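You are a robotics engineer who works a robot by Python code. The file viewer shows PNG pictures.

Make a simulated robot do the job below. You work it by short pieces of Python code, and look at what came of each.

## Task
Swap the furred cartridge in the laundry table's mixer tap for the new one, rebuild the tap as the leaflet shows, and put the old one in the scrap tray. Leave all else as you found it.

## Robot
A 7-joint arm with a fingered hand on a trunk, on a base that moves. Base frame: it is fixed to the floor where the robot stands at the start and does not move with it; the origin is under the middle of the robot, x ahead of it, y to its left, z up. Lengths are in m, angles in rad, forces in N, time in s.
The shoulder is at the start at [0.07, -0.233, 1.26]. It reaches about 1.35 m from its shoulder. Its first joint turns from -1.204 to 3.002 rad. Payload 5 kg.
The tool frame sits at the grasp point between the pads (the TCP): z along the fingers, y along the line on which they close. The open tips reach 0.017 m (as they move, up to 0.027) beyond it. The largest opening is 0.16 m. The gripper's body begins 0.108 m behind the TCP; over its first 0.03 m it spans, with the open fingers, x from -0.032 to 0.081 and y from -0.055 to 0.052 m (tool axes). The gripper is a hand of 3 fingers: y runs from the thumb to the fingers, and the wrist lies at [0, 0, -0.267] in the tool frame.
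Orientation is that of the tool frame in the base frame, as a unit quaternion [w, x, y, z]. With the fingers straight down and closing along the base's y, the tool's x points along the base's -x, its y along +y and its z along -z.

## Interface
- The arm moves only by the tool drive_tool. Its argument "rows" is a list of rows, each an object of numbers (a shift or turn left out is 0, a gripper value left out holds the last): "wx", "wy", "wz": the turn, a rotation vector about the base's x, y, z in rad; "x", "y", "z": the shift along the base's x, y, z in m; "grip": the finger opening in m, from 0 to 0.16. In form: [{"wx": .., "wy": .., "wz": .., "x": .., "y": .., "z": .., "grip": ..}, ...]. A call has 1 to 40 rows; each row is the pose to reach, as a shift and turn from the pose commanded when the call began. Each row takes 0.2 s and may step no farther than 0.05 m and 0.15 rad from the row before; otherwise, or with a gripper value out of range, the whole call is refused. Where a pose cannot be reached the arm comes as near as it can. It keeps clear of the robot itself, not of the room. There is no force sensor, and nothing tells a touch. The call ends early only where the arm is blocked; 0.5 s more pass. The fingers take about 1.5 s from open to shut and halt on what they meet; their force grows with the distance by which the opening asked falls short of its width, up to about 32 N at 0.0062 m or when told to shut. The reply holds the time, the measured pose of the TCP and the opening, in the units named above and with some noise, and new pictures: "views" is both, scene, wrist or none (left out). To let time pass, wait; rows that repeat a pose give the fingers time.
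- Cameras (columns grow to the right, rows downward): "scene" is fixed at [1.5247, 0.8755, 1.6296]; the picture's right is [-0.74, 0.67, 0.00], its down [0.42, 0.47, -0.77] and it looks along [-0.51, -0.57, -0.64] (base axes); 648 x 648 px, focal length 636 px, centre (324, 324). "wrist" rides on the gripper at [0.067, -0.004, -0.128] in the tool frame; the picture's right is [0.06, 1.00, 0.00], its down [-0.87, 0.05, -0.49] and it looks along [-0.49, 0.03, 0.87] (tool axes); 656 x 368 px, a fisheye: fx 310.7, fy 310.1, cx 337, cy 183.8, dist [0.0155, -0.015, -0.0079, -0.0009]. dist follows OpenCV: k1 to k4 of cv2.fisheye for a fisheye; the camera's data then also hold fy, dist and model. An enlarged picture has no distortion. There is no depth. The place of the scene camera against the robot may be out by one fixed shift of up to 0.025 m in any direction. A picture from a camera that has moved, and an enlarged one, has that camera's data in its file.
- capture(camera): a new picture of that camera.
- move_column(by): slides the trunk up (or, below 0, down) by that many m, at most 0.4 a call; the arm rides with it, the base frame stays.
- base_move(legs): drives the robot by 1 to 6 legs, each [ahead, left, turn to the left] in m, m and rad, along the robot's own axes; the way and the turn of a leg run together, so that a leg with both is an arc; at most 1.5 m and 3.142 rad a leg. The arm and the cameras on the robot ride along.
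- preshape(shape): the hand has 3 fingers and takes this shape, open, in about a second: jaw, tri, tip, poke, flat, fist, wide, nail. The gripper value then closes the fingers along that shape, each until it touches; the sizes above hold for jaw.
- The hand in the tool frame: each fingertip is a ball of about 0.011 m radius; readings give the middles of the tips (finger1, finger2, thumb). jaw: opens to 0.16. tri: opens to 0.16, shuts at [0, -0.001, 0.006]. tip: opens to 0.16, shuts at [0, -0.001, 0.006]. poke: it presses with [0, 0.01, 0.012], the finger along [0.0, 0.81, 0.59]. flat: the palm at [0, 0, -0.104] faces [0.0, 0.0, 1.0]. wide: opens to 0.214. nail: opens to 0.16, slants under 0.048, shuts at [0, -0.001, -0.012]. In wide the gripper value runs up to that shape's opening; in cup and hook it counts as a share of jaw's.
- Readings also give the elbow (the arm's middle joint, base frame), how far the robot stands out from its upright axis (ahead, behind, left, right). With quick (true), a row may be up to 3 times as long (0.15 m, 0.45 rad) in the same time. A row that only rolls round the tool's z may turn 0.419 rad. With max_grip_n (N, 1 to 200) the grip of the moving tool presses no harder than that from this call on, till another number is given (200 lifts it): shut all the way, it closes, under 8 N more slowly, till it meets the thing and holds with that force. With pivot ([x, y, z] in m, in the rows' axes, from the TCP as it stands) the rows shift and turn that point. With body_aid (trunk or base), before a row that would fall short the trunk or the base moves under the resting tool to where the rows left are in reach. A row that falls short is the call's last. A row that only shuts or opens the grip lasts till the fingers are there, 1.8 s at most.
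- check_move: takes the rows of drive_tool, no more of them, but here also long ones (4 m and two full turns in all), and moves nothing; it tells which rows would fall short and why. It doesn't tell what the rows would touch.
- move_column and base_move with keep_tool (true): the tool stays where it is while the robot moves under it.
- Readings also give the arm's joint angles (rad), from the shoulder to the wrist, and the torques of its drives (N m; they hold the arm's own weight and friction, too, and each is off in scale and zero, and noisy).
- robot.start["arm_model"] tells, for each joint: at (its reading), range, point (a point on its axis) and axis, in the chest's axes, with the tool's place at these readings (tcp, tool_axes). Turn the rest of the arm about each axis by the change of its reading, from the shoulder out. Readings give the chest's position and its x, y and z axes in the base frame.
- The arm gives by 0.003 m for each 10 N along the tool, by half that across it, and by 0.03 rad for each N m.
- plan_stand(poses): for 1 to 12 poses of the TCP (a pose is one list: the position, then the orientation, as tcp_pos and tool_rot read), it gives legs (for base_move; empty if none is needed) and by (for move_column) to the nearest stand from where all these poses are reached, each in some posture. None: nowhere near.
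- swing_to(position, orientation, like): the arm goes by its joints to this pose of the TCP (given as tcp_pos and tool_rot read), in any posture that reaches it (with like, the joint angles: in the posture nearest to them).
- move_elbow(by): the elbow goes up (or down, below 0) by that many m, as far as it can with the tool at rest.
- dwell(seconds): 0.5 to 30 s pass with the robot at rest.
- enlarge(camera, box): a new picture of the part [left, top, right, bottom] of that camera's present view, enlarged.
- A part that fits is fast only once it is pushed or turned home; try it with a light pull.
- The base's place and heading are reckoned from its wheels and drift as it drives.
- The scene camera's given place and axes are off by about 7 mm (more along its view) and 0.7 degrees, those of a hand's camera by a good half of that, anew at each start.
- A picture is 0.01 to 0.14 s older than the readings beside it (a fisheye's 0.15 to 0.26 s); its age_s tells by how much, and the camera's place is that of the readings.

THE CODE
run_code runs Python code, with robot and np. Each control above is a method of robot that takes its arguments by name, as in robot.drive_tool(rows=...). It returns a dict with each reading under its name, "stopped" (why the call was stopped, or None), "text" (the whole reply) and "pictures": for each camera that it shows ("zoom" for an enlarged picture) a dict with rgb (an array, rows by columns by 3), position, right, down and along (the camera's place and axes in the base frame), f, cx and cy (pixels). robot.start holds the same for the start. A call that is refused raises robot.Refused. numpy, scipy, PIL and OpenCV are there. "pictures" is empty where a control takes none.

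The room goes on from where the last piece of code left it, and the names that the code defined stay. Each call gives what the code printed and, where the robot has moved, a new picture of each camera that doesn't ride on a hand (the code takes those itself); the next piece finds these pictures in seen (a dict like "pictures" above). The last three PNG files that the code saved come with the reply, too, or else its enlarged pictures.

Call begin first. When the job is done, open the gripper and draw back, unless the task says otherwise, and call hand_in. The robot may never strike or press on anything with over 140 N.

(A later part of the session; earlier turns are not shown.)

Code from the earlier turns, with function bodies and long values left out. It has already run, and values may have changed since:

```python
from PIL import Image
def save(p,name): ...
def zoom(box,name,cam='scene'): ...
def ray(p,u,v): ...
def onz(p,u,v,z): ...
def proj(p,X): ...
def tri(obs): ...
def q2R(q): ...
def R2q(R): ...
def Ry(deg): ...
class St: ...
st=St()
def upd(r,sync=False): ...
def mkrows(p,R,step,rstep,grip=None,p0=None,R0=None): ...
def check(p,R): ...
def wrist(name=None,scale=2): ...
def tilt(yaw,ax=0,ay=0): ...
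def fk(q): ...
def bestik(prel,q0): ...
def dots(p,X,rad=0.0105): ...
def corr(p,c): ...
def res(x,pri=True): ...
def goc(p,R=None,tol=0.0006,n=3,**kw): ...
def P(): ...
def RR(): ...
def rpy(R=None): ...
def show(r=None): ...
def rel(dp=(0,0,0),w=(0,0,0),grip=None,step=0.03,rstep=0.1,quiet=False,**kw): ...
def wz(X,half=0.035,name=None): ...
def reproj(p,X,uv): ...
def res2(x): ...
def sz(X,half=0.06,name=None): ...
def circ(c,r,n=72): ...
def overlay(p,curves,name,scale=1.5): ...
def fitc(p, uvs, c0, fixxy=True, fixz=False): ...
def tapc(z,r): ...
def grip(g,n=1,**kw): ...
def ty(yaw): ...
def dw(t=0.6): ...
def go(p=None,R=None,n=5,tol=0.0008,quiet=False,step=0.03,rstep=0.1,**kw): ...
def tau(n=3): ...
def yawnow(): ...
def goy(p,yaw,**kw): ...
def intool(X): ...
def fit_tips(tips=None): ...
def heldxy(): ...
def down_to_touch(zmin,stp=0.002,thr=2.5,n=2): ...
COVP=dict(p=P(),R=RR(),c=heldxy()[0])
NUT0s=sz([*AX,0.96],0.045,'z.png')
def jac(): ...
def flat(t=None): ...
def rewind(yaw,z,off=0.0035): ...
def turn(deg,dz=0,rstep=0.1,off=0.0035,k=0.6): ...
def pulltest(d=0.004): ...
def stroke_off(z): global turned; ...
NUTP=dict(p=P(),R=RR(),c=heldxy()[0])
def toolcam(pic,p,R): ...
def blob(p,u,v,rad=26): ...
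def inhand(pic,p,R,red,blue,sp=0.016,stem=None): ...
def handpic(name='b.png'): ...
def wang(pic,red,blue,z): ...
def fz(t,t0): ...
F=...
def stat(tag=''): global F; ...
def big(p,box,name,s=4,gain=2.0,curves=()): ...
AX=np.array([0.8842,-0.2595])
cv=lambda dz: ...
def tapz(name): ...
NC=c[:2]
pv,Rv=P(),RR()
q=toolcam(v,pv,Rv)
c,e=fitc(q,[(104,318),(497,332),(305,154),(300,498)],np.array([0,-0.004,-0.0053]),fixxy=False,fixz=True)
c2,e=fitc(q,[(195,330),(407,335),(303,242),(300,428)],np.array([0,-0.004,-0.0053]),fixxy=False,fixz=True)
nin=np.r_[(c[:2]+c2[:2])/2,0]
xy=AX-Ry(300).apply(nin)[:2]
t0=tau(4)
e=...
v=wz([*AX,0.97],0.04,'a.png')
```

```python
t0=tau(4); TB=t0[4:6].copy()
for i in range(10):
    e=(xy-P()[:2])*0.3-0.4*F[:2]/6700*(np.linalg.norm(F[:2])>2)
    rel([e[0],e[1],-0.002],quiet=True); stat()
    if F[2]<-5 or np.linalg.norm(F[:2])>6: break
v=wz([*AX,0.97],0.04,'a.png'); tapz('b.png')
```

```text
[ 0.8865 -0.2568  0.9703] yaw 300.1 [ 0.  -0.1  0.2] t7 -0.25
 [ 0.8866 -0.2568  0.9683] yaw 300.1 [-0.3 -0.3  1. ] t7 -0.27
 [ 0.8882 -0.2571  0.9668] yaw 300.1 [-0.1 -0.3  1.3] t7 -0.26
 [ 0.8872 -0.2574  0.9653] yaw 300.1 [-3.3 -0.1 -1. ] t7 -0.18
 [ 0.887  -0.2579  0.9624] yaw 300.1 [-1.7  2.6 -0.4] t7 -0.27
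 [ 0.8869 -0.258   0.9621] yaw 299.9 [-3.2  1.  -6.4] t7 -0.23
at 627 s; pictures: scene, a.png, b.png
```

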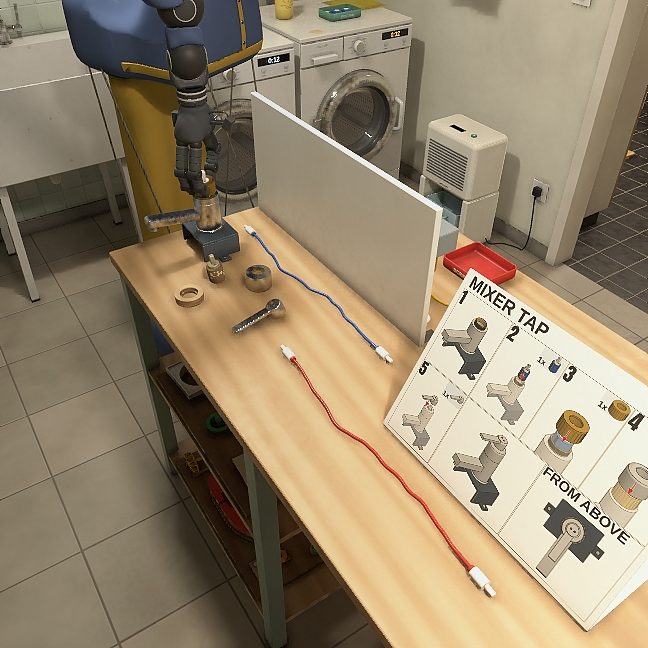

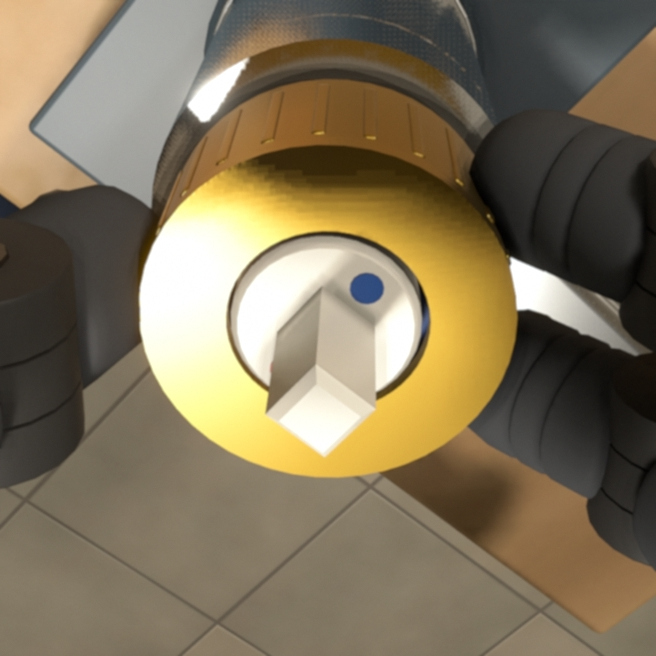

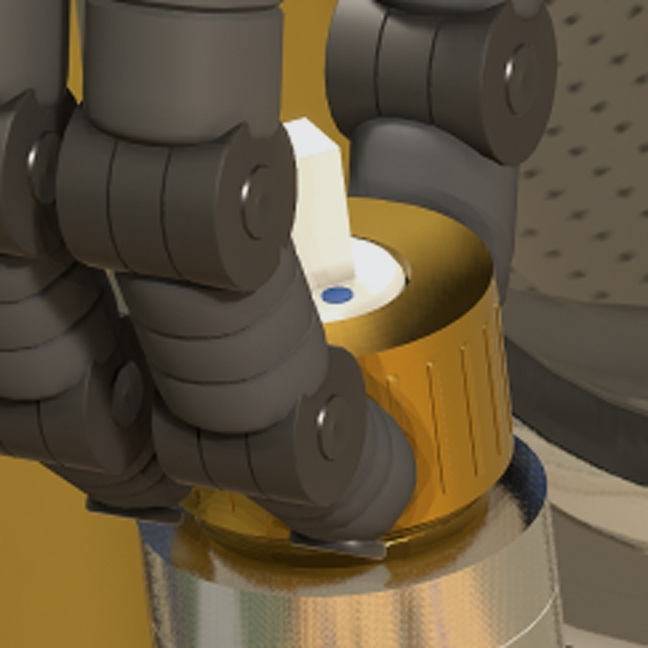

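```python
on=0; y0=yawnow()
for i in range(7):
    r=turn(-40,dz=-0.00017,off=0.004)
    if r['stopped'] or abs(r['joint torques'][6]+0.22)>0.35: break
on+=y0-yawnow(); print(on)
tapz('a.png')
pulltest(0.005); tapz('b.png')
```

```text
yaw 259.9 tcp [ 0.8885 -0.2595  0.9616] c [ 0.8837 -0.2588  0.9557] F [-3.2  0.2] tilt [0.07 0.09] tau [30.61, 26.76, 7.34, -7.55, 0.99, 0.34, -0.26] gap 0.0391
yaw 220.0 tcp [ 0.8867 -0.2612  0.9633] c [ 0.8835 -0.2576  0.9573] F [-3.6 -0.3] tilt [0.25 0.03] tau [31.29, 27.87, 7.11, -6.67, 1.09, 0.49, -0.15] gap 0.0391
yaw 179.9 tcp [ 0.8851 -0.2633  0.9611] c [ 0.8831 -0.259   0.9549] F [-0.6  1.9] tilt [0.34 0.11] tau [29.67, 28.98, 7.19, -7.27, 0.33, -0.34, -0.18] gap 0.0391
yaw 139.9 tcp [ 0.8816 -0.2623  0.9607] c [ 0.8843 -0.2584  0.9547] F [1.  1.9] tilt [0.28 0.23] tau [29.16, 29.2, 7.45, -6.86, -0.21, -0.47, -0.37] gap 0.0391
yaw 100.1 tcp [ 0.8801 -0.2602  0.9601] c [ 0.8847 -0.2588  0.9546] F [0.8 0.4] tilt [0.1  0.24] tau [28.91, 27.96, 6.42, -6.85, -0.32, -0.08, -0.33] gap 0.0392
yaw 60.0 tcp [ 0.8807 -0.2582  0.9602] c [ 0.8851 -0.2601  0.9545] F [5.5 1.7] tilt [0.37 0.18] tau [29.29, 29.18, 7.08, -7.88, -1.73, -0.85, -0.18] gap 0.0392
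yaw 19.8 tcp [ 0.8822 -0.2562  0.9597] c [ 0.8849 -0.2605  0.9542] F [0.5 1.1] tilt [-0.01  0.58] tau [29.23, 29.65, 8.14, -7.07, -0.12, -0.22, -0.16] gap 0.0392
280.08921097337395
pull: rose 0.0029 of 0.0050 dtau [ 7.32  4.15  2.25 -1.8  -1.26 -0.26 -0.18] [[0.0152, 0.0239, 0.0066], [-0.0151, 0.0243, 0.0062], [-0.0002, -0.0373, 0.0039]]
at 642 s; pictures: scene, a.png, b.png
```

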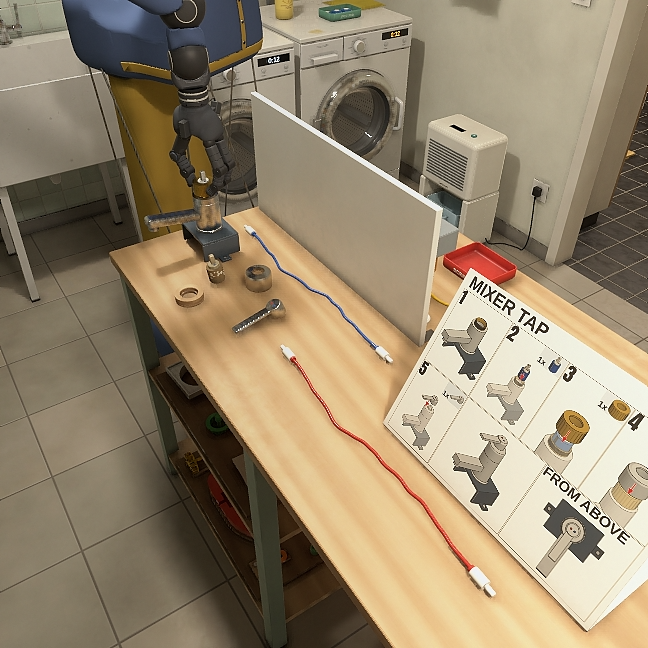

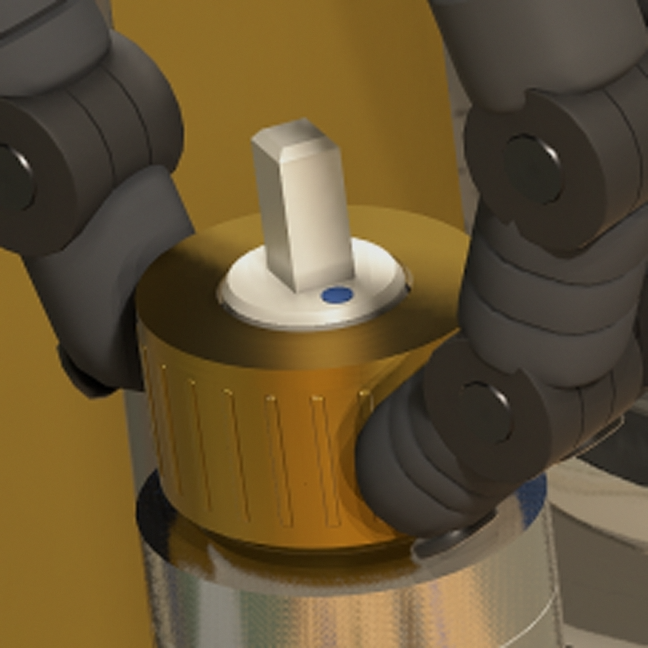

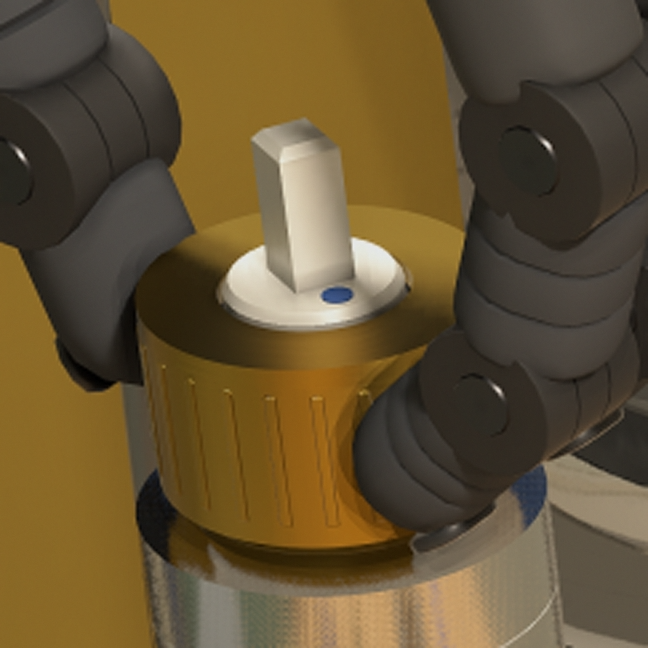

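```python
rel([0,0,-0.003],quiet=True)
def stroke_on(z,nseg=7,seg=40,gf=18):
    global on
    grip(0.05,1); grip(0.068,1)
    rewind(300,z,off=0.004)
    grip(0.0,2,max_grip_n=8); grip(0.0,1,max_grip_n=gf); y0=yawnow()
    hit=False
    for i in range(nseg):
        r=turn(-seg,dz=-0.0015*seg/360,off=0.004)
        if r['stopped'] or abs(r['joint torques'][6]+0.22)>0.35: hit=True; break
    on+=y0-yawnow(); print('on',on); return hit
h=stroke_on(0.9595); tapz('a.png')
if not h: h=stroke_on(0.9585); tapz('b.png')
```

```text
grip 0.05 gap 0.0508 tips [[0.0147, 0.0349, 0.006], [-0.0153, 0.0344, 0.007], [0.0, -0.0392, 0.0058]] tcp [0.8843, -0.2556, 0.9625] None
grip 0.068 gap 0.0677 tips [[0.0151, 0.0442, 0.0066], [-0.0149, 0.044, 0.007], [0.0002, -0.0458, 0.0043]] tcp [0.8841, -0.2553, 0.9626] None
grip 0.0 gap 0.0416 tips [[0.0143, 0.0261, 0.0062], [-0.0145, 0.0251, 0.0061], [-0.0001, -0.038, 0.0038]] tcp [0.8869, -0.258, 0.9586] None
grip 0.0 gap 0.0401 tips [[0.0152, 0.0247, 0.0065], [-0.0145, 0.0243, 0.0053], [-0.0001, -0.0382, 0.0047]] tcp [0.8872, -0.2578, 0.9587] None
yaw 259.8 tcp [ 0.8889 -0.2601  0.9589] c [ 0.8841 -0.2585  0.9537] F [1.1 0.2] tilt [0. 0.] tau [33.36, 28.18, 7.63, -7.27, -0.47, -0.06, -0.06] gap 0.0404
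yaw 220.1 tcp [ 0.8894 -0.2633  0.9588] c [ 0.8867 -0.259   0.9536] F [-0.2 -2.2] tilt [ 0.03 -0.25] tau [31.48, 29.27, 6.38, -6.86, -0.31, 0.65, -0.34] gap 0.0404
yaw 180.0 tcp [ 0.8846 -0.2638  0.9581] c [ 0.8853 -0.2588  0.9529] F [4.4 0.7] tilt [0.34 0.  ] tau [32.82, 29.41, 6.52, -8.77, -1.51, -0.5, -0.19] gap 0.0401
yaw 140.0 tcp [ 0.8828 -0.2632  0.9587] c [ 0.8866 -0.2598  0.9535] F [ 6.  -0.4] tilt [0.18 0.19] tau [30.98, 27.77, 6.84, -7.78, -2.17, -0.36, -0.24] gap 0.0401
yaw 100.1 tcp [ 0.8806 -0.2614  0.9583] c [ 0.885  -0.2614  0.9532] F [3.7 1.9] tilt [0.1  0.23] tau [32.65, 29.29, 8.05, -7.4, -1.11, -0.73, 0.05] gap 0.0402
yaw 60.3 tcp [ 0.8809 -0.2573  0.9583] c [ 0.8848 -0.2604  0.9531] F [1.2 0.4] tilt [0.23 0.4 ] tau [31.56, 29.32, 9.01, -7.84, -0.44, -0.13, -0.25] gap 0.0404
yaw 19.9 tcp [ 0.883  -0.2555  0.9587] c [ 0.8849 -0.2603  0.9538] F [-1.9 -3.9] tilt [0. 0.] tau [30.6, 29.87, 8.8, -5.75, 0.05, 1.25, -0.26] gap 0.0405
on 560.1646649192442
grip 0.05 gap 0.0504 tips [[0.0149, 0.0344, 0.0056], [-0.0155, 0.0342, 0.007], [-0.0002, -0.039, 0.0047]] tcp [0.8833, -0.2573, 0.959] None
grip 0.068 gap 0.0684 tips [[0.015, 0.0434, 0.0059], [-0.0153, 0.0438, 0.0062], [-0.0002, -0.0469, 0.0054]] tcp [0.8826, -0.2555, 0.9575] None
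grip 0.0 gap 0.0416 tips [[0.0149, 0.0252, 0.0063], [-0.0154, 0.0257, 0.0063], [0.0003, -0.0375, 0.0047]] tcp [0.8877, -0.2569, 0.9582] None
grip 0.0 gap 0.0405 tips [[0.0149, 0.0236, 0.0057], [-0.0147, 0.0248, 0.0059], [-0.0003, -0.0367, 0.0039]] tcp [0.8877, -0.257, 0.958] None
yaw 260.3 tcp [ 0.8895 -0.2593  0.9588] c [ 0.8849 -0.2592  0.9536] F [3.  2.4] tilt [ 0.1  -0.24] tau [34.24, 29.49, 7.13, -9.07, -0.82, -0.8, -0.34] gap 0.0405
yaw 220.3 tcp [ 0.888  -0.2612  0.9591] c [ 0.8847 -0.2581  0.9539] F [2.3 4.2] tilt [0.44 0.2 ] tau [34.9, 28.22, 8.08, -8.32, -0.35, -1.18, -0.29] gap 0.04
yaw 180.0 tcp [ 0.884  -0.2633  0.9576] c [ 0.8835 -0.2587  0.9524] F [-1.   1.7] tilt [ 0.23 -0.11] tau [33.58, 29.31, 8.46, -7.16, 0.46, -0.24, -0.34] gap 0.0403
yaw 140.2 tcp [ 0.882  -0.2615  0.9567] c [ 0.8845 -0.2577  0.9515] F [1.1 0.7] tilt [0.28 0.22] tau [33.37, 28.63, 9.15, -7.51, -0.4, -0.19, -0.35] gap 0.0401
yaw 100.1 tcp [ 0.8818 -0.2601  0.9577] c [ 0.8862 -0.2588  0.9526] F [2.8 1.2] tilt [-0.16  0.01] tau [33.39, 29.01, 8.06, -7.7, -0.9, -0.46, -0.27] gap 0.04
yaw 60.3 tcp [ 0.8802 -0.2577  0.9578] c [ 0.8844 -0.2596  0.9526] F [-0.2  1.7] tilt [0.27 0.24] tau [34.93, 29.37, 9.73, -7.77, 0.17, -0.32, -0.21] gap 0.0398
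yaw 20.0 tcp [ 0.8828 -0.2564  0.9581] c [ 0.8857 -0.2599  0.9528] F [-0.4 -2.7] tilt [0.02 0.11] tau [29.67, 27.51, 7.1, -6.43, -0.31, 0.8, -0.14] gap 0.0402
on 840.3831012438361
at 698 s; pictures: scene, a.png, b.png
```

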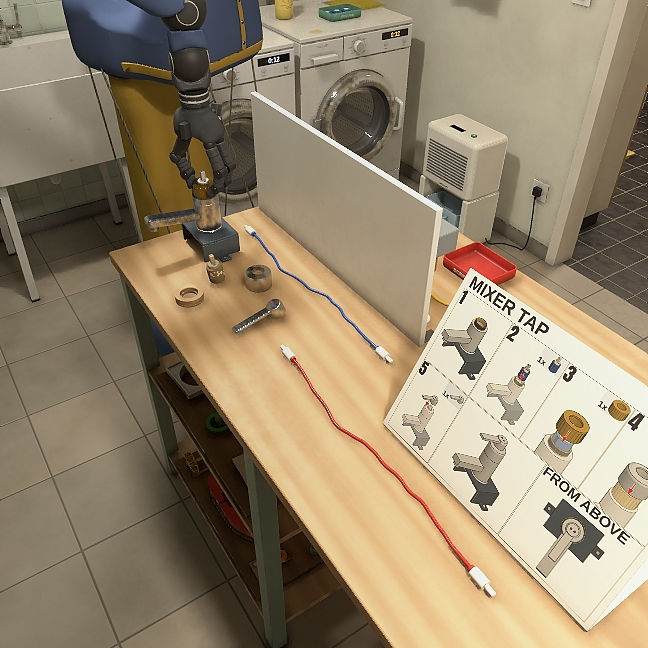

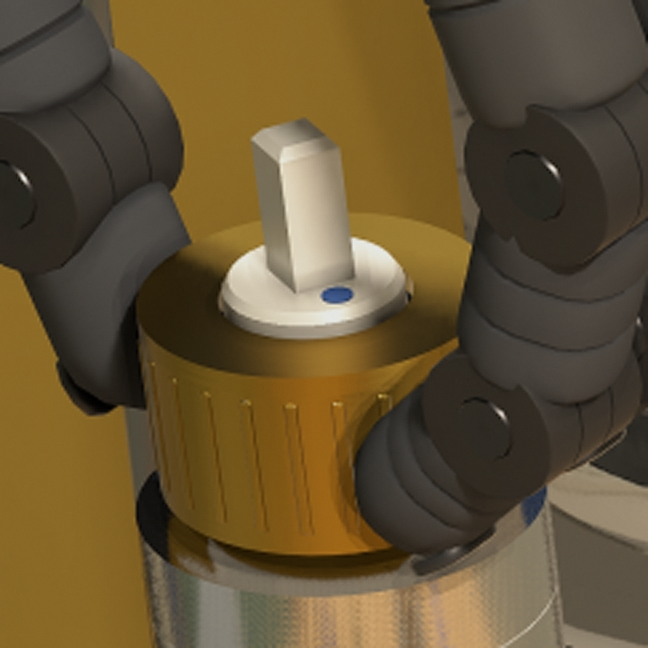

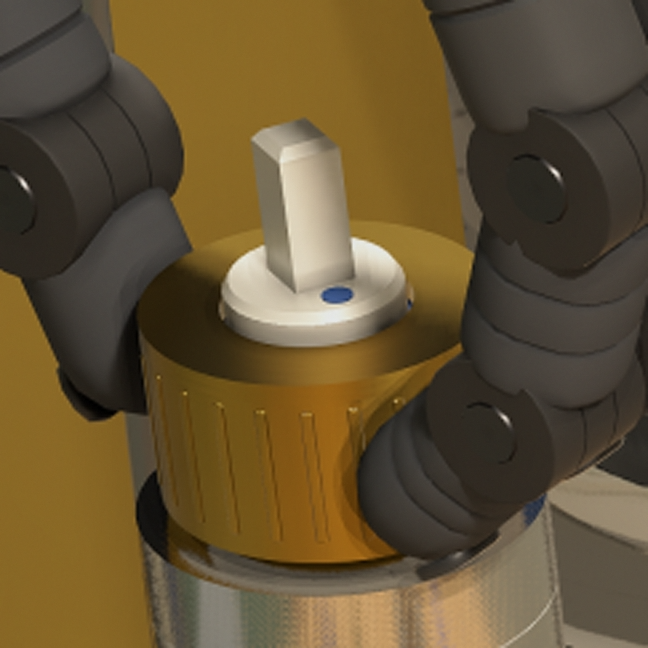

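```python
h=stroke_on(0.9575,nseg=6,seg=30,gf=30)
T7=[]
if not h:
    for i in range(12):
        y0=yawnow(); r=turn(-8,off=0.004,rstep=0.05); on+=y0-yawnow(); t=tau(3); print('     on %.0f t7 %.2f'%(on,t[6]))
        if r['stopped'] or abs(t[6]+0.22)>0.25: break
v=wz([*AX,0.96],0.04,'a.png'); tapz('b.png')
```

```text
grip 0.05 gap 0.0518 tips [[0.0145, 0.0353, 0.0063], [-0.0147, 0.0353, 0.0059], [-0.0003, -0.0391, 0.0054]] tcp [0.8833, -0.2567, 0.9577] None
grip 0.068 gap 0.0681 tips [[0.0153, 0.0437, 0.0057], [-0.0147, 0.0438, 0.0061], [-0.0001, -0.0468, 0.0053]] tcp [0.8831, -0.2563, 0.9578] None
grip 0.0 gap 0.0411 tips [[0.0147, 0.026, 0.0056], [-0.0146, 0.026, 0.006], [0.0, -0.0371, 0.0043]] tcp [0.8872, -0.2579, 0.9584] None
grip 0.0 gap 0.0387 tips [[0.0154, 0.0251, 0.0063], [-0.0147, 0.0231, 0.0061], [-0.0005, -0.0358, 0.0039]] tcp [0.8876, -0.2584, 0.9577] None
yaw 269.8 tcp [ 0.888  -0.2595  0.9582] c [ 0.884  -0.2572  0.9528] F [ 3.5 -2.9] tilt [-0.    0.32] tau [31.3, 28.51, 5.67, -8.27, -1.67, 0.5, -0.38] gap 0.0394
yaw 239.7 tcp [ 0.8869 -0.2611  0.9566] c [ 0.8846 -0.2572  0.9512] F [-3.1 -0.9] tilt [-0.14  0.21] tau [33.25, 27.49, 7.8, -6.88, 0.84, 0.6, -0.06] gap 0.0389
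yaw 209.8 tcp [ 0.8862 -0.263   0.9567] c [ 0.8862 -0.2584  0.9513] F [0.1 2. ] tilt [0.14 0.08] tau [33.27, 28.55, 7.07, -7.65, 0.1, -0.43, -0.15] gap 0.0389
yaw 179.8 tcp [ 0.8846 -0.2627  0.9575] c [ 0.8869 -0.2587  0.9521] F [-2.2 -1.6] tilt [-0.    0.34] tau [32.41, 27.95, 8.3, -6.64, 0.44, 0.68, -0.17] gap 0.0393
yaw 149.6 tcp [ 0.8827 -0.2631  0.9567] c [ 0.8866 -0.2608  0.9513] F [-2.9 -3.5] tilt [0.08 0.14] tau [31.12, 28.16, 9.0, -5.51, 0.46, 1.23, -0.27] gap 0.0394
yaw 119.7 tcp [ 0.8811 -0.2612  0.9569] c [ 0.8857 -0.2612  0.9508] F [-3.6 -3.2] tilt [0.18 0.37] tau [31.92, 28.06, 8.9, -5.94, 0.73, 1.23, -0.16] gap 0.0394
on 1020.7375963569652
yaw 111.9 tcp [ 0.8804 -0.2603  0.9569] c [ 0.885  -0.2609  0.9516] F [0.6 3. ] tilt [-0.    0.41] tau [33.64, 29.28, 7.81, -7.96, 0.04, -0.71, -0.11] gap 0.0393
     on 1029 t7 -0.21
yaw 104.1 tcp [ 0.8804 -0.2599  0.9571] c [ 0.8848 -0.2611  0.9518] F [2.2 2.2] tilt [0.25 0.05] tau [33.89, 29.97, 9.02, -8.22, -0.59, -0.67, -0.44] gap 0.0386
     on 1036 t7 -0.15
yaw 96.0 tcp [ 0.8814 -0.2602  0.9564] c [ 0.8856 -0.262   0.9511] F [-0.9 -0.2] tilt [0.01 0.16] tau [32.51, 28.23, 7.81, -6.95, 0.17, 0.21, -0.15] gap 0.0386
     on 1044 t7 -0.15
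yaw 87.9 tcp [ 0.8814 -0.2601  0.9568] c [ 0.8855 -0.2625  0.9514] F [1.  2.4] tilt [0.24 0.09] tau [33.95, 29.63, 8.12, -8.3, -0.14, -0.59, -0.17] gap 0.0389
     on 1053 t7 -0.30
yaw 80.0 tcp [ 0.8814 -0.2596  0.9567] c [ 0.8852 -0.2625  0.9513] F [1.1 3. ] tilt [ 0.09 -0.07] tau [33.89, 29.55, 9.28, -8.28, -0.1, -0.76, -0.33] gap 0.0389
     on 1060 t7 -0.22
yaw 72.0 tcp [ 0.8802 -0.2583  0.9574] c [ 0.8835 -0.2617  0.952 ] F [1.1 2.1] tilt [0.23 0.12] tau [33.86, 29.44, 9.47, -7.69, -0.23, -0.54, -0.39] gap 0.0389
     on 1068 t7 -0.24
yaw 64.0 tcp [ 0.8803 -0.2579  0.9574] c [ 0.8831 -0.2618  0.952 ] F [-1.2  0.4] tilt [0.18 0.29] tau [33.07, 28.46, 8.36, -7.48, 0.34, 0.09, -0.4] gap 0.039
     on 1076 t7 -0.18
yaw 55.9 tcp [ 0.881  -0.2578  0.9566] c [ 0.8832 -0.262   0.9512] F [0.5 0.6] tilt [0.21 0.15] tau [32.28, 29.61, 9.49, -7.03, -0.2, -0.12, -0.24] gap 0.039
     on 1085 t7 -0.18
yaw 47.8 tcp [ 0.8812 -0.2574  0.9564] c [ 0.8828 -0.2619  0.951 ] F [-3.1 -2.9] tilt [0.03 0.36] tau [31.04, 28.81, 8.17, -6.23, 0.59, 1.11, -0.22] gap 0.039
     on 1093 t7 -0.09
yaw 40.3 tcp [ 0.8827 -0.2572  0.9557] c [ 0.8841 -0.2617  0.9505] F [-0.5 -4.4] tilt [0.12 0.32] tau [31.44, 27.93, 8.4, -5.79, -0.49, 1.24, -0.14] gap 0.039
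     on 1100 t7 0.04
at 747 s; pictures: scene, a.png, b.png
```

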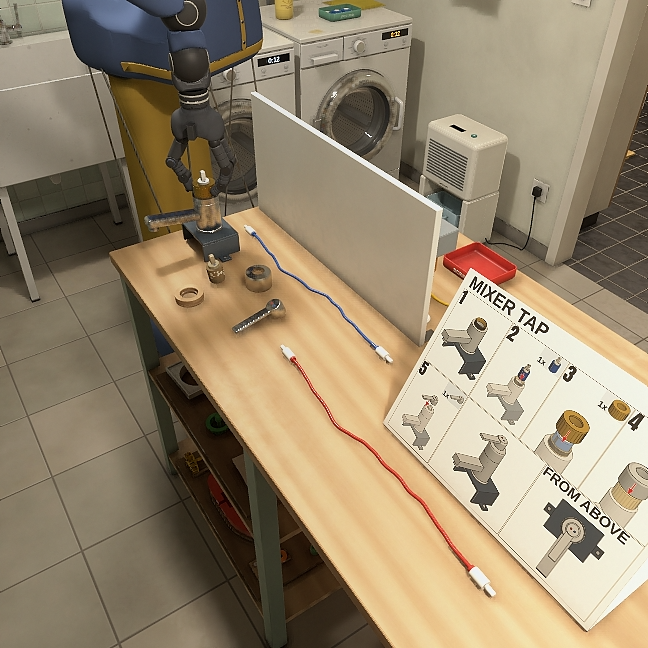

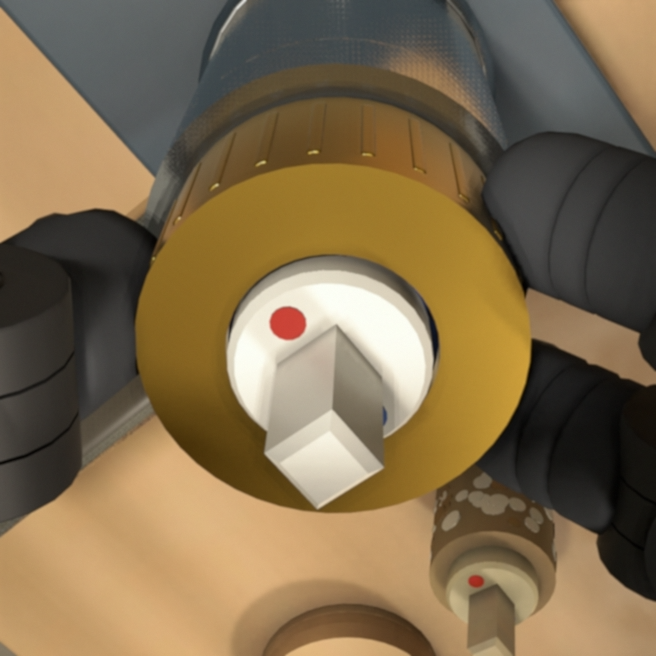

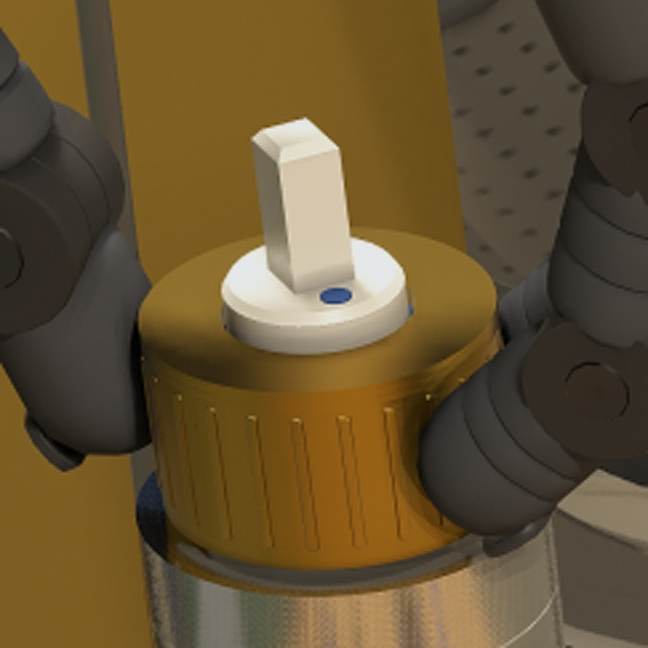

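```python
for i in range(5):
    y0=yawnow(); r=turn(-4,off=0.004,rstep=0.04); on+=y0-yawnow(); t=tau(4); print('     on %.0f t7 %.2f'%(on,t[6]),st.last['fingertips'])
    if r['stopped'] or abs(t[6]+0.22)>0.6: break
v=wz([*AX,0.96],0.04,'a.png'); tapz('b.png')
```

```text
yaw 36.1 tcp [ 0.8829 -0.2569  0.9557] c [ 0.884  -0.2615  0.9505] F [-0.4 -0.4] tilt [0.14 0.44] tau [32.95, 29.96, 8.97, -7.11, -0.03, 0.23, -0.01] gap 0.039
     on 1104 t7 -0.09 [[0.015, 0.0248, 0.0055], [-0.0147, 0.0231, 0.0061], [-0.0001, -0.0364, 0.0049]]
yaw 32.3 tcp [ 0.8832 -0.2567  0.9559] c [ 0.884  -0.2614  0.9504] F [0.8 0.9] tilt [0.13 0.44] tau [31.53, 30.28, 9.11, -7.76, -0.27, -0.21, -0.04] gap 0.0385
     on 1108 t7 -0.05 [[0.015, 0.0248, 0.0055], [-0.0147, 0.0231, 0.0061], [-0.0001, -0.0364, 0.0049]]
yaw 28.2 tcp [ 0.8837 -0.2573  0.9575] c [ 0.8853 -0.2618  0.952 ] F [0.5 3.4] tilt [-0.11  0.03] tau [33.67, 30.66, 9.29, -8.47, 0.16, -0.81, -0.05] gap 0.0385
     on 1112 t7 0.09 [[0.0146, 0.0239, 0.0054], [-0.0147, 0.0231, 0.0061], [-0.0001, -0.0364, 0.0049]]
yaw 24.4 tcp [ 0.884  -0.2574  0.9574] c [ 0.8852 -0.2618  0.952 ] F [-0.8 -1.4] tilt [0.1  0.45] tau [30.04, 29.51, 8.63, -6.77, 0.0, 0.52, 0.08] gap 0.0383
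     on 1116 t7 0.15 [[0.0146, 0.0239, 0.0054], [-0.0147, 0.0231, 0.0061], [0.0004, -0.0365, 0.0047]]
yaw 20.5 tcp [ 0.8844 -0.2565  0.9568] c [ 0.8852 -0.2607  0.9515] F [ 3.2 -1.8] tilt [0.21 0.54] tau [30.76, 30.17, 7.57, -7.45, -1.43, 0.22, -0.06] gap 0.0386
     on 1120 t7 0.16 [[0.0146, 0.0239, 0.0054], [-0.0147, 0.0231, 0.0061], [-0.0001, -0.0356, 0.0043]]
at 761 s; pictures: scene, a.png, b.png
```

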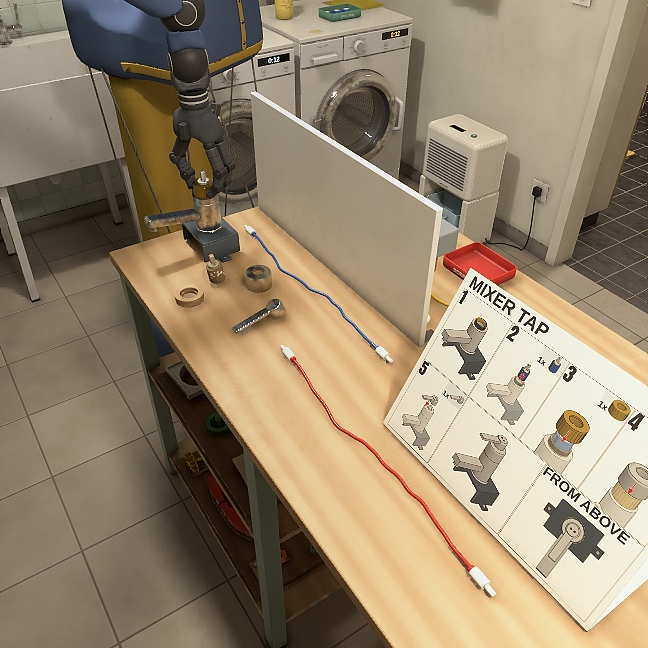

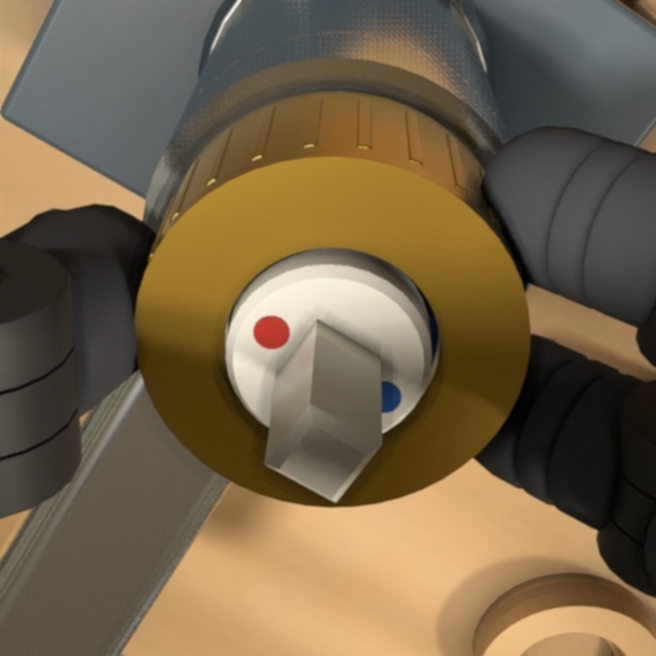

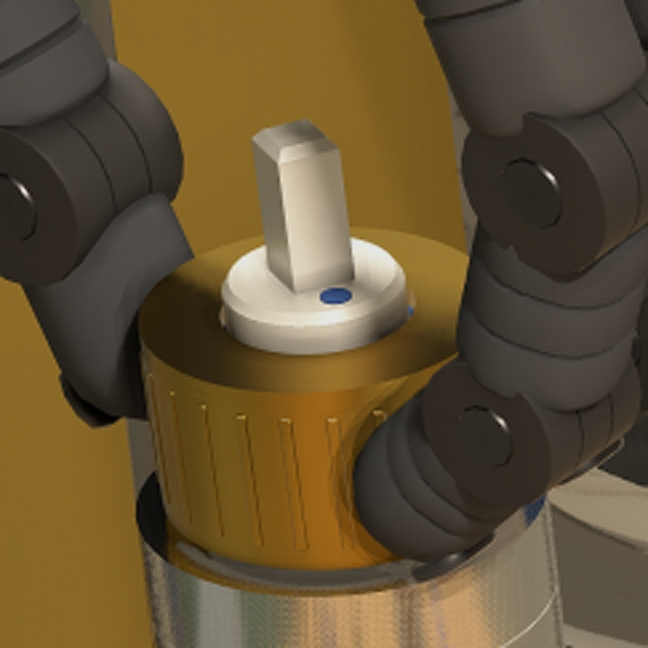

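```python
for i in range(3):
    y0=yawnow(); r=turn(-4,off=0.004,rstep=0.04); on+=y0-yawnow(); t=tau(5); print('     on %.0f t7 %.2f'%(on,t[6]))
    if r['stopped'] or abs(t[6]+0.22)>0.6: break
tapz('a.png')
grip(0.05,2); grip(0.068,1); rel([0,0,0.08],step=0.015); dw(2)
NUT1s=tapz('b.png')
Image.fromarray(((NUT1s['rgb'].astype(int)+NUT0s['rgb'])//2).astype(np.uint8)).save('c.png')
```

```text
yaw 16.2 tcp [ 0.8845 -0.2563  0.9568] c [ 0.8851 -0.261   0.9511] F [1.7 1.7] tilt [0.05 0.34] tau [32.63, 28.95, 8.78, -7.23, -0.45, -0.49, 0.18] gap 0.0384
     on 1124 t7 0.15
yaw 12.5 tcp [ 0.8847 -0.2563  0.9568] c [ 0.885  -0.2611  0.9511] F [-2.8  0. ] tilt [0.04 0.34] tau [33.01, 28.96, 9.88, -6.81, 0.85, 0.36, 0.32] gap 0.0384
     on 1128 t7 0.23
yaw 8.5 tcp [ 0.8848 -0.2564  0.9581] c [ 0.8848 -0.2612  0.9524] F [ 2.4 -2.2] tilt [-0.1   0.24] tau [31.5, 31.07, 7.41, -7.39, -1.19, 0.42, 0.07] gap 0.0384
     on 1132 t7 0.27
grip 0.05 gap 0.0496 tips [[0.0147, 0.035, 0.007], [-0.0147, 0.0351, 0.0069], [-0.0005, -0.0378, 0.0054]] tcp [0.8843, -0.2559, 0.9573] None
grip 0.068 gap 0.0678 tips [[0.0151, 0.0436, 0.0071], [-0.0152, 0.0442, 0.0074], [-0.0005, -0.0472, 0.0049]] tcp [0.8841, -0.2556, 0.9573] None
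t 774.4 tcp [0.8825, -0.2562, 1.0381] rpy [-0.11  0.12  7.91] gap 0.0676 stop None | q [-0.279, 2.135, 0.019, 2.388, -0.979, 0.162, 2.656] tau [27.65, 31.58, 10.38, -8.36, -0.05, 0.27, -0.18]
at 776 s; pictures: scene, a.png, b.png, c.png
```

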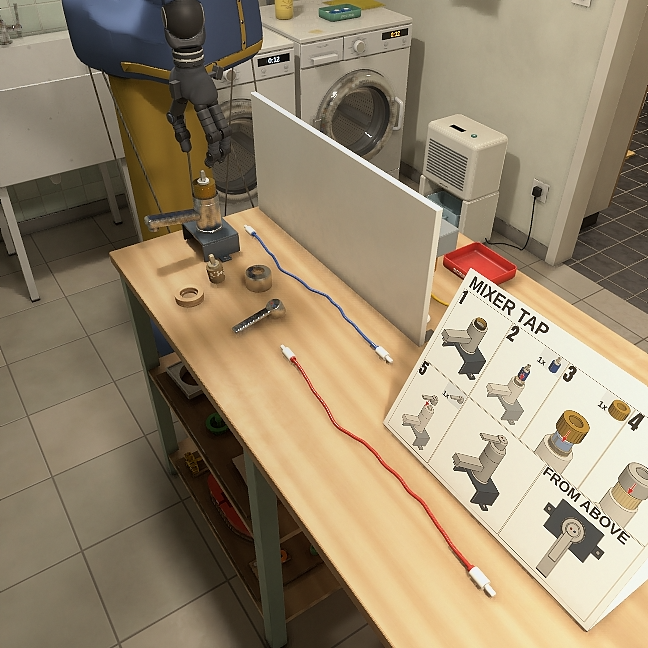

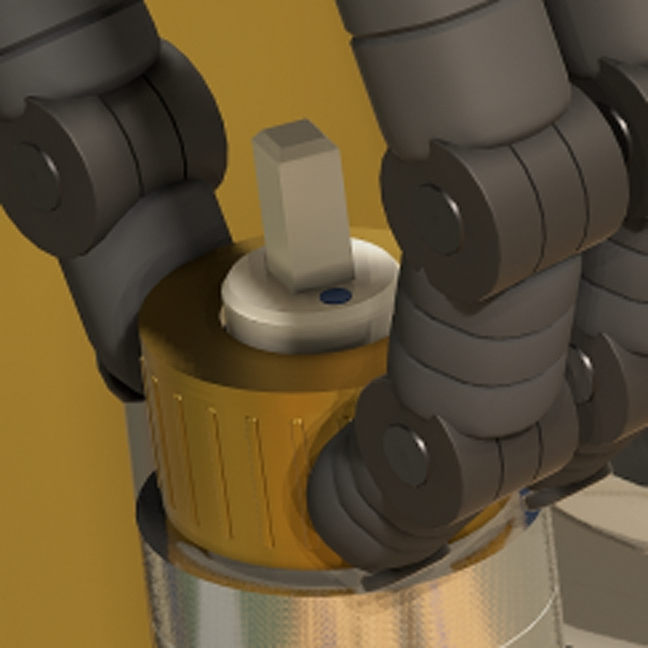

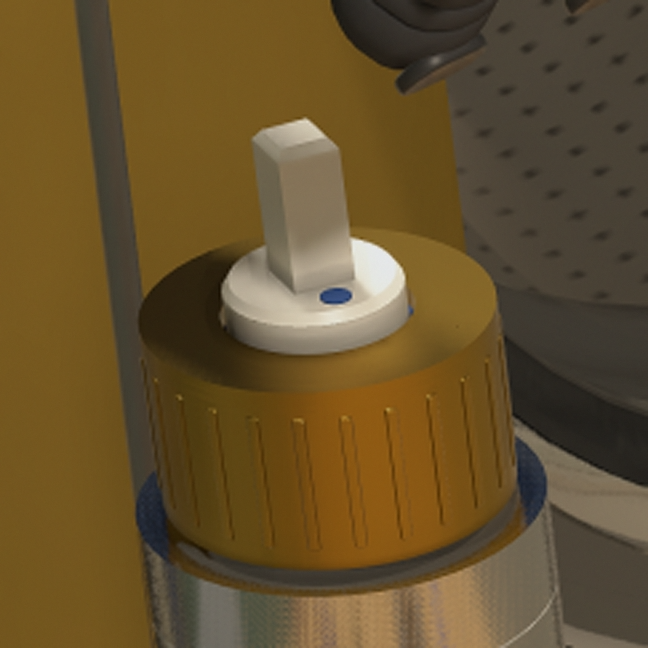

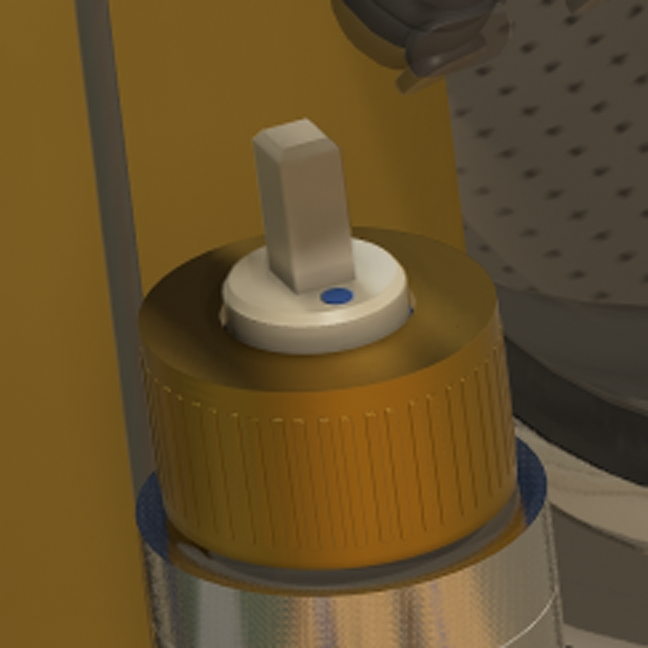

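```python
goy([*AX,1.04],171,n=0,quiet=True)
grip(0.076,1)
CC=COVP['c'][:2].copy(); print(CC)
goy([*(CC+0.004*ty(171)),1.04],171,n=0,quiet=True)
goy([*(CC+0.004*ty(171)),0.88],171,n=3)
v=wz([*CC,0.837],0.05,'a.png'); overlay(v,[circ([*CC,0.833],0.0283),circ([*CC,0.837],0.014)],'a.png',1)
```

```text
grip 0.076 gap 0.075 tips [[0.015, 0.0483, 0.0076], [-0.0156, 0.0479, 0.0071], [-0.0001, -0.0492, 0.0046]] tcp [0.8848, -0.2617, 1.0401] None
[ 0.8965 -0.0561]
t 790.8 tcp [0.8977, -0.0599, 0.8802] rpy [  0.01  -0.11 170.82] gap 0.0757 stop None | q [-0.874, 2.29, 0.185, 1.895, -0.679, 0.183, -0.33] tau [50.55, 20.56, 8.15, -9.03, -0.45, 0.23, -0.3]
at 791 s; pictures: scene, a.png
```

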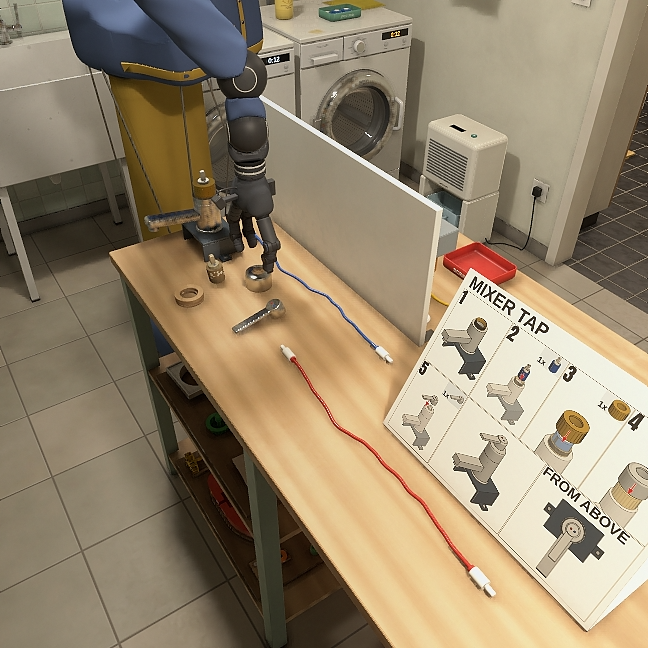

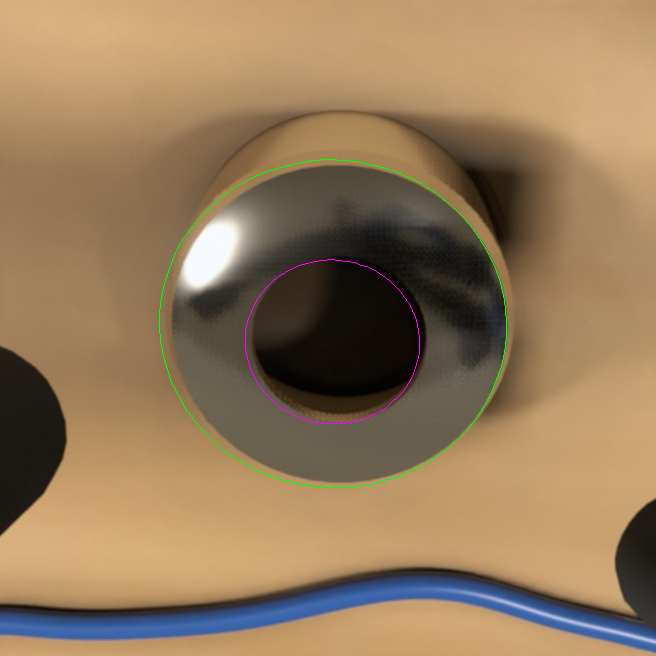

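```python
CC=CC+np.array([0.0,-0.001])
goy([*(CC+0.0035*ty(171)),0.8255],171,n=6,step=0.012)
grip(0.0,2,max_grip_n=6); grip(0.0,2,max_grip_n=20); print(heldxy(),flat()); zc=P()[2]
rel([0,0,0.03],step=0.008,quiet=True); rel([0,0,0.185],step=0.03,quiet=True)
goy([*(AX+0.0035*ty(171)),1.03],171,n=3)
v=wz(P()+[0,0,0.01],0.04,'a.png'); pv,Rv=P(),RR(); sz([*AX,0.99],0.06,'b.png')
```

```text
t 795.0 tcp [0.897, -0.0611, 0.8252] rpy [ -0.13   0.22 170.94] gap 0.0757 stop None | q [-0.991, 2.299, 0.209, 1.857, -0.621, 0.131, -0.326] tau [54.12, 17.31, 7.21, -8.05, -0.34, 0.05, -0.31]
grip 0.0 gap 0.0501 tips [[0.0153, 0.0358, 0.006], [-0.0155, 0.0342, 0.006], [-0.0001, -0.0367, 0.005]] tcp [0.897, -0.0607, 0.8254] None
grip 0.0 gap 0.0496 tips [[0.0152, 0.0354, 0.0063], [-0.0155, 0.0342, 0.006], [0.0, -0.0356, 0.0041]] tcp [0.897, -0.0607, 0.8254] None
(array([ 0.898 , -0.0621,  0.8199]), np.float64(0.025896892011099962)) [ 0.3579 -0.1884]
t 803.9 tcp [0.8833, -0.2616, 1.0315] rpy [  0.13  -0.22 170.94] gap 0.049 stop None | q [-0.283, 2.196, -0.042, 2.403, -0.887, 0.143, -0.182] tau [28.34, 31.54, 7.79, -9.35, -0.13, 0.15, -0.21]
at 804 s; pictures: scene, a.png, b.png
```

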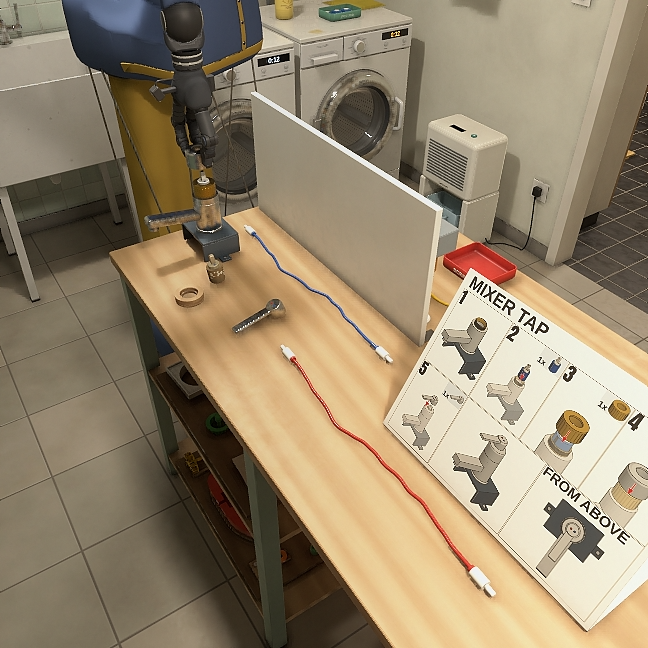

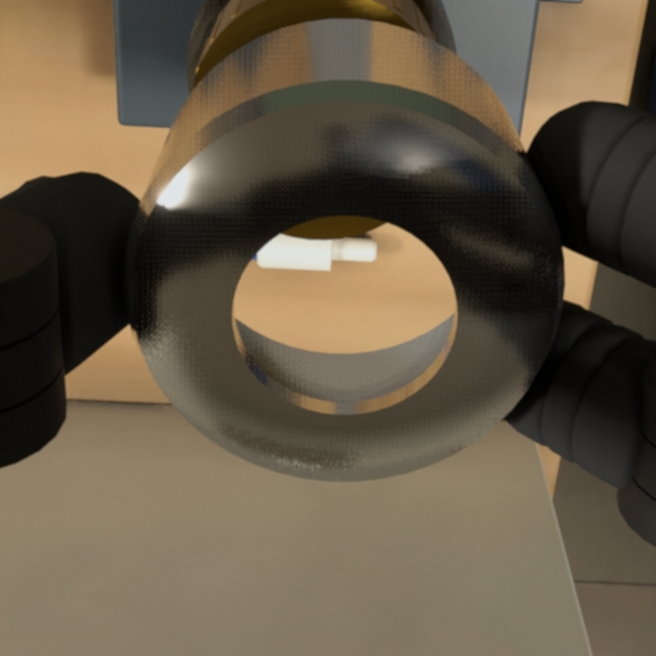

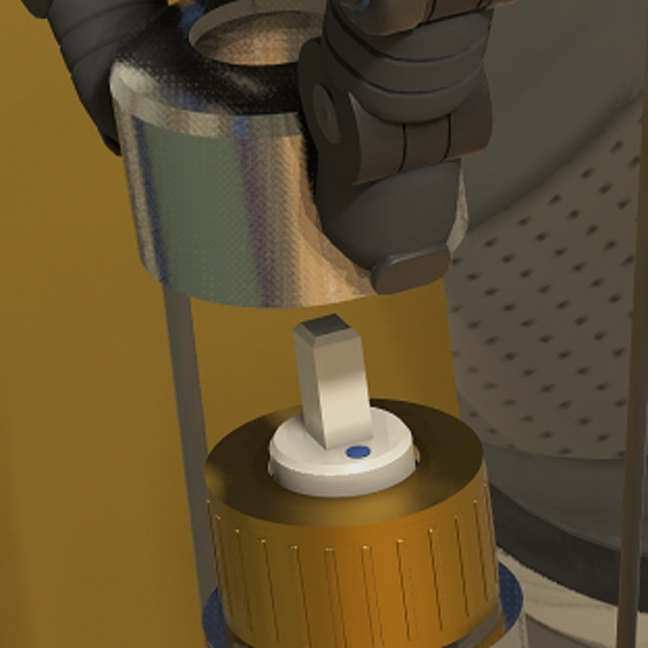

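```python
q=toolcam(v,pv,Rv)
c2,e=fitc(q,[(233,310),(457,318),(348,215),(343,415)],np.array([0,0,-0.0116]),fixxy=False,fixz=True); print(c2,e)
c3,e=fitc(q,[(130,280),(565,285),(345,80),(345,482)],np.array([0,0,-0.008]),fixxy=False,fixz=True); print(c3,e)
cin=np.r_[(c2[:2]+c3[:2])/2,0]
xy=AX-Ry(171).apply(cin)[:2]; print(xy)
goy([*xy,0.993],171,n=6,step=0.01)
v=wz([*AX,0.985],0.045,'a.png'); tapz('b.png')
hc=(P()+RR().apply(cin))[:2]
overlay(v,[circ([*AX,0.935],0.0285),circ([*AX,0.9635],0.0245),circ([*hc,P()[2]+0.0116],c2[3]),circ([*hc,P()[2]-0.0254],0.0283),np.array([[*AX,0.989]])],'a.png')
```

```text
[ 0.0025  0.0019 -0.0116  0.0142] [-0.0002 -0.0002  0.0002  0.0001]
[ 0.0032  0.0022 -0.008   0.0283] [-0.0006 -0.0006  0.0007  0.0006]
[ 0.8817 -0.2571]
t 806.5 tcp [0.8812, -0.257, 0.9926] rpy [  0.13  -0.22 170.94] gap 0.049 stop None | q [-0.384, 2.173, -0.019, 2.382, -0.862, 0.079, -0.188] tau [30.3, 30.39, 8.02, -8.23, 0.01, 0.2, -0.26]
at 807 s; pictures: scene, b.png, a.png
```

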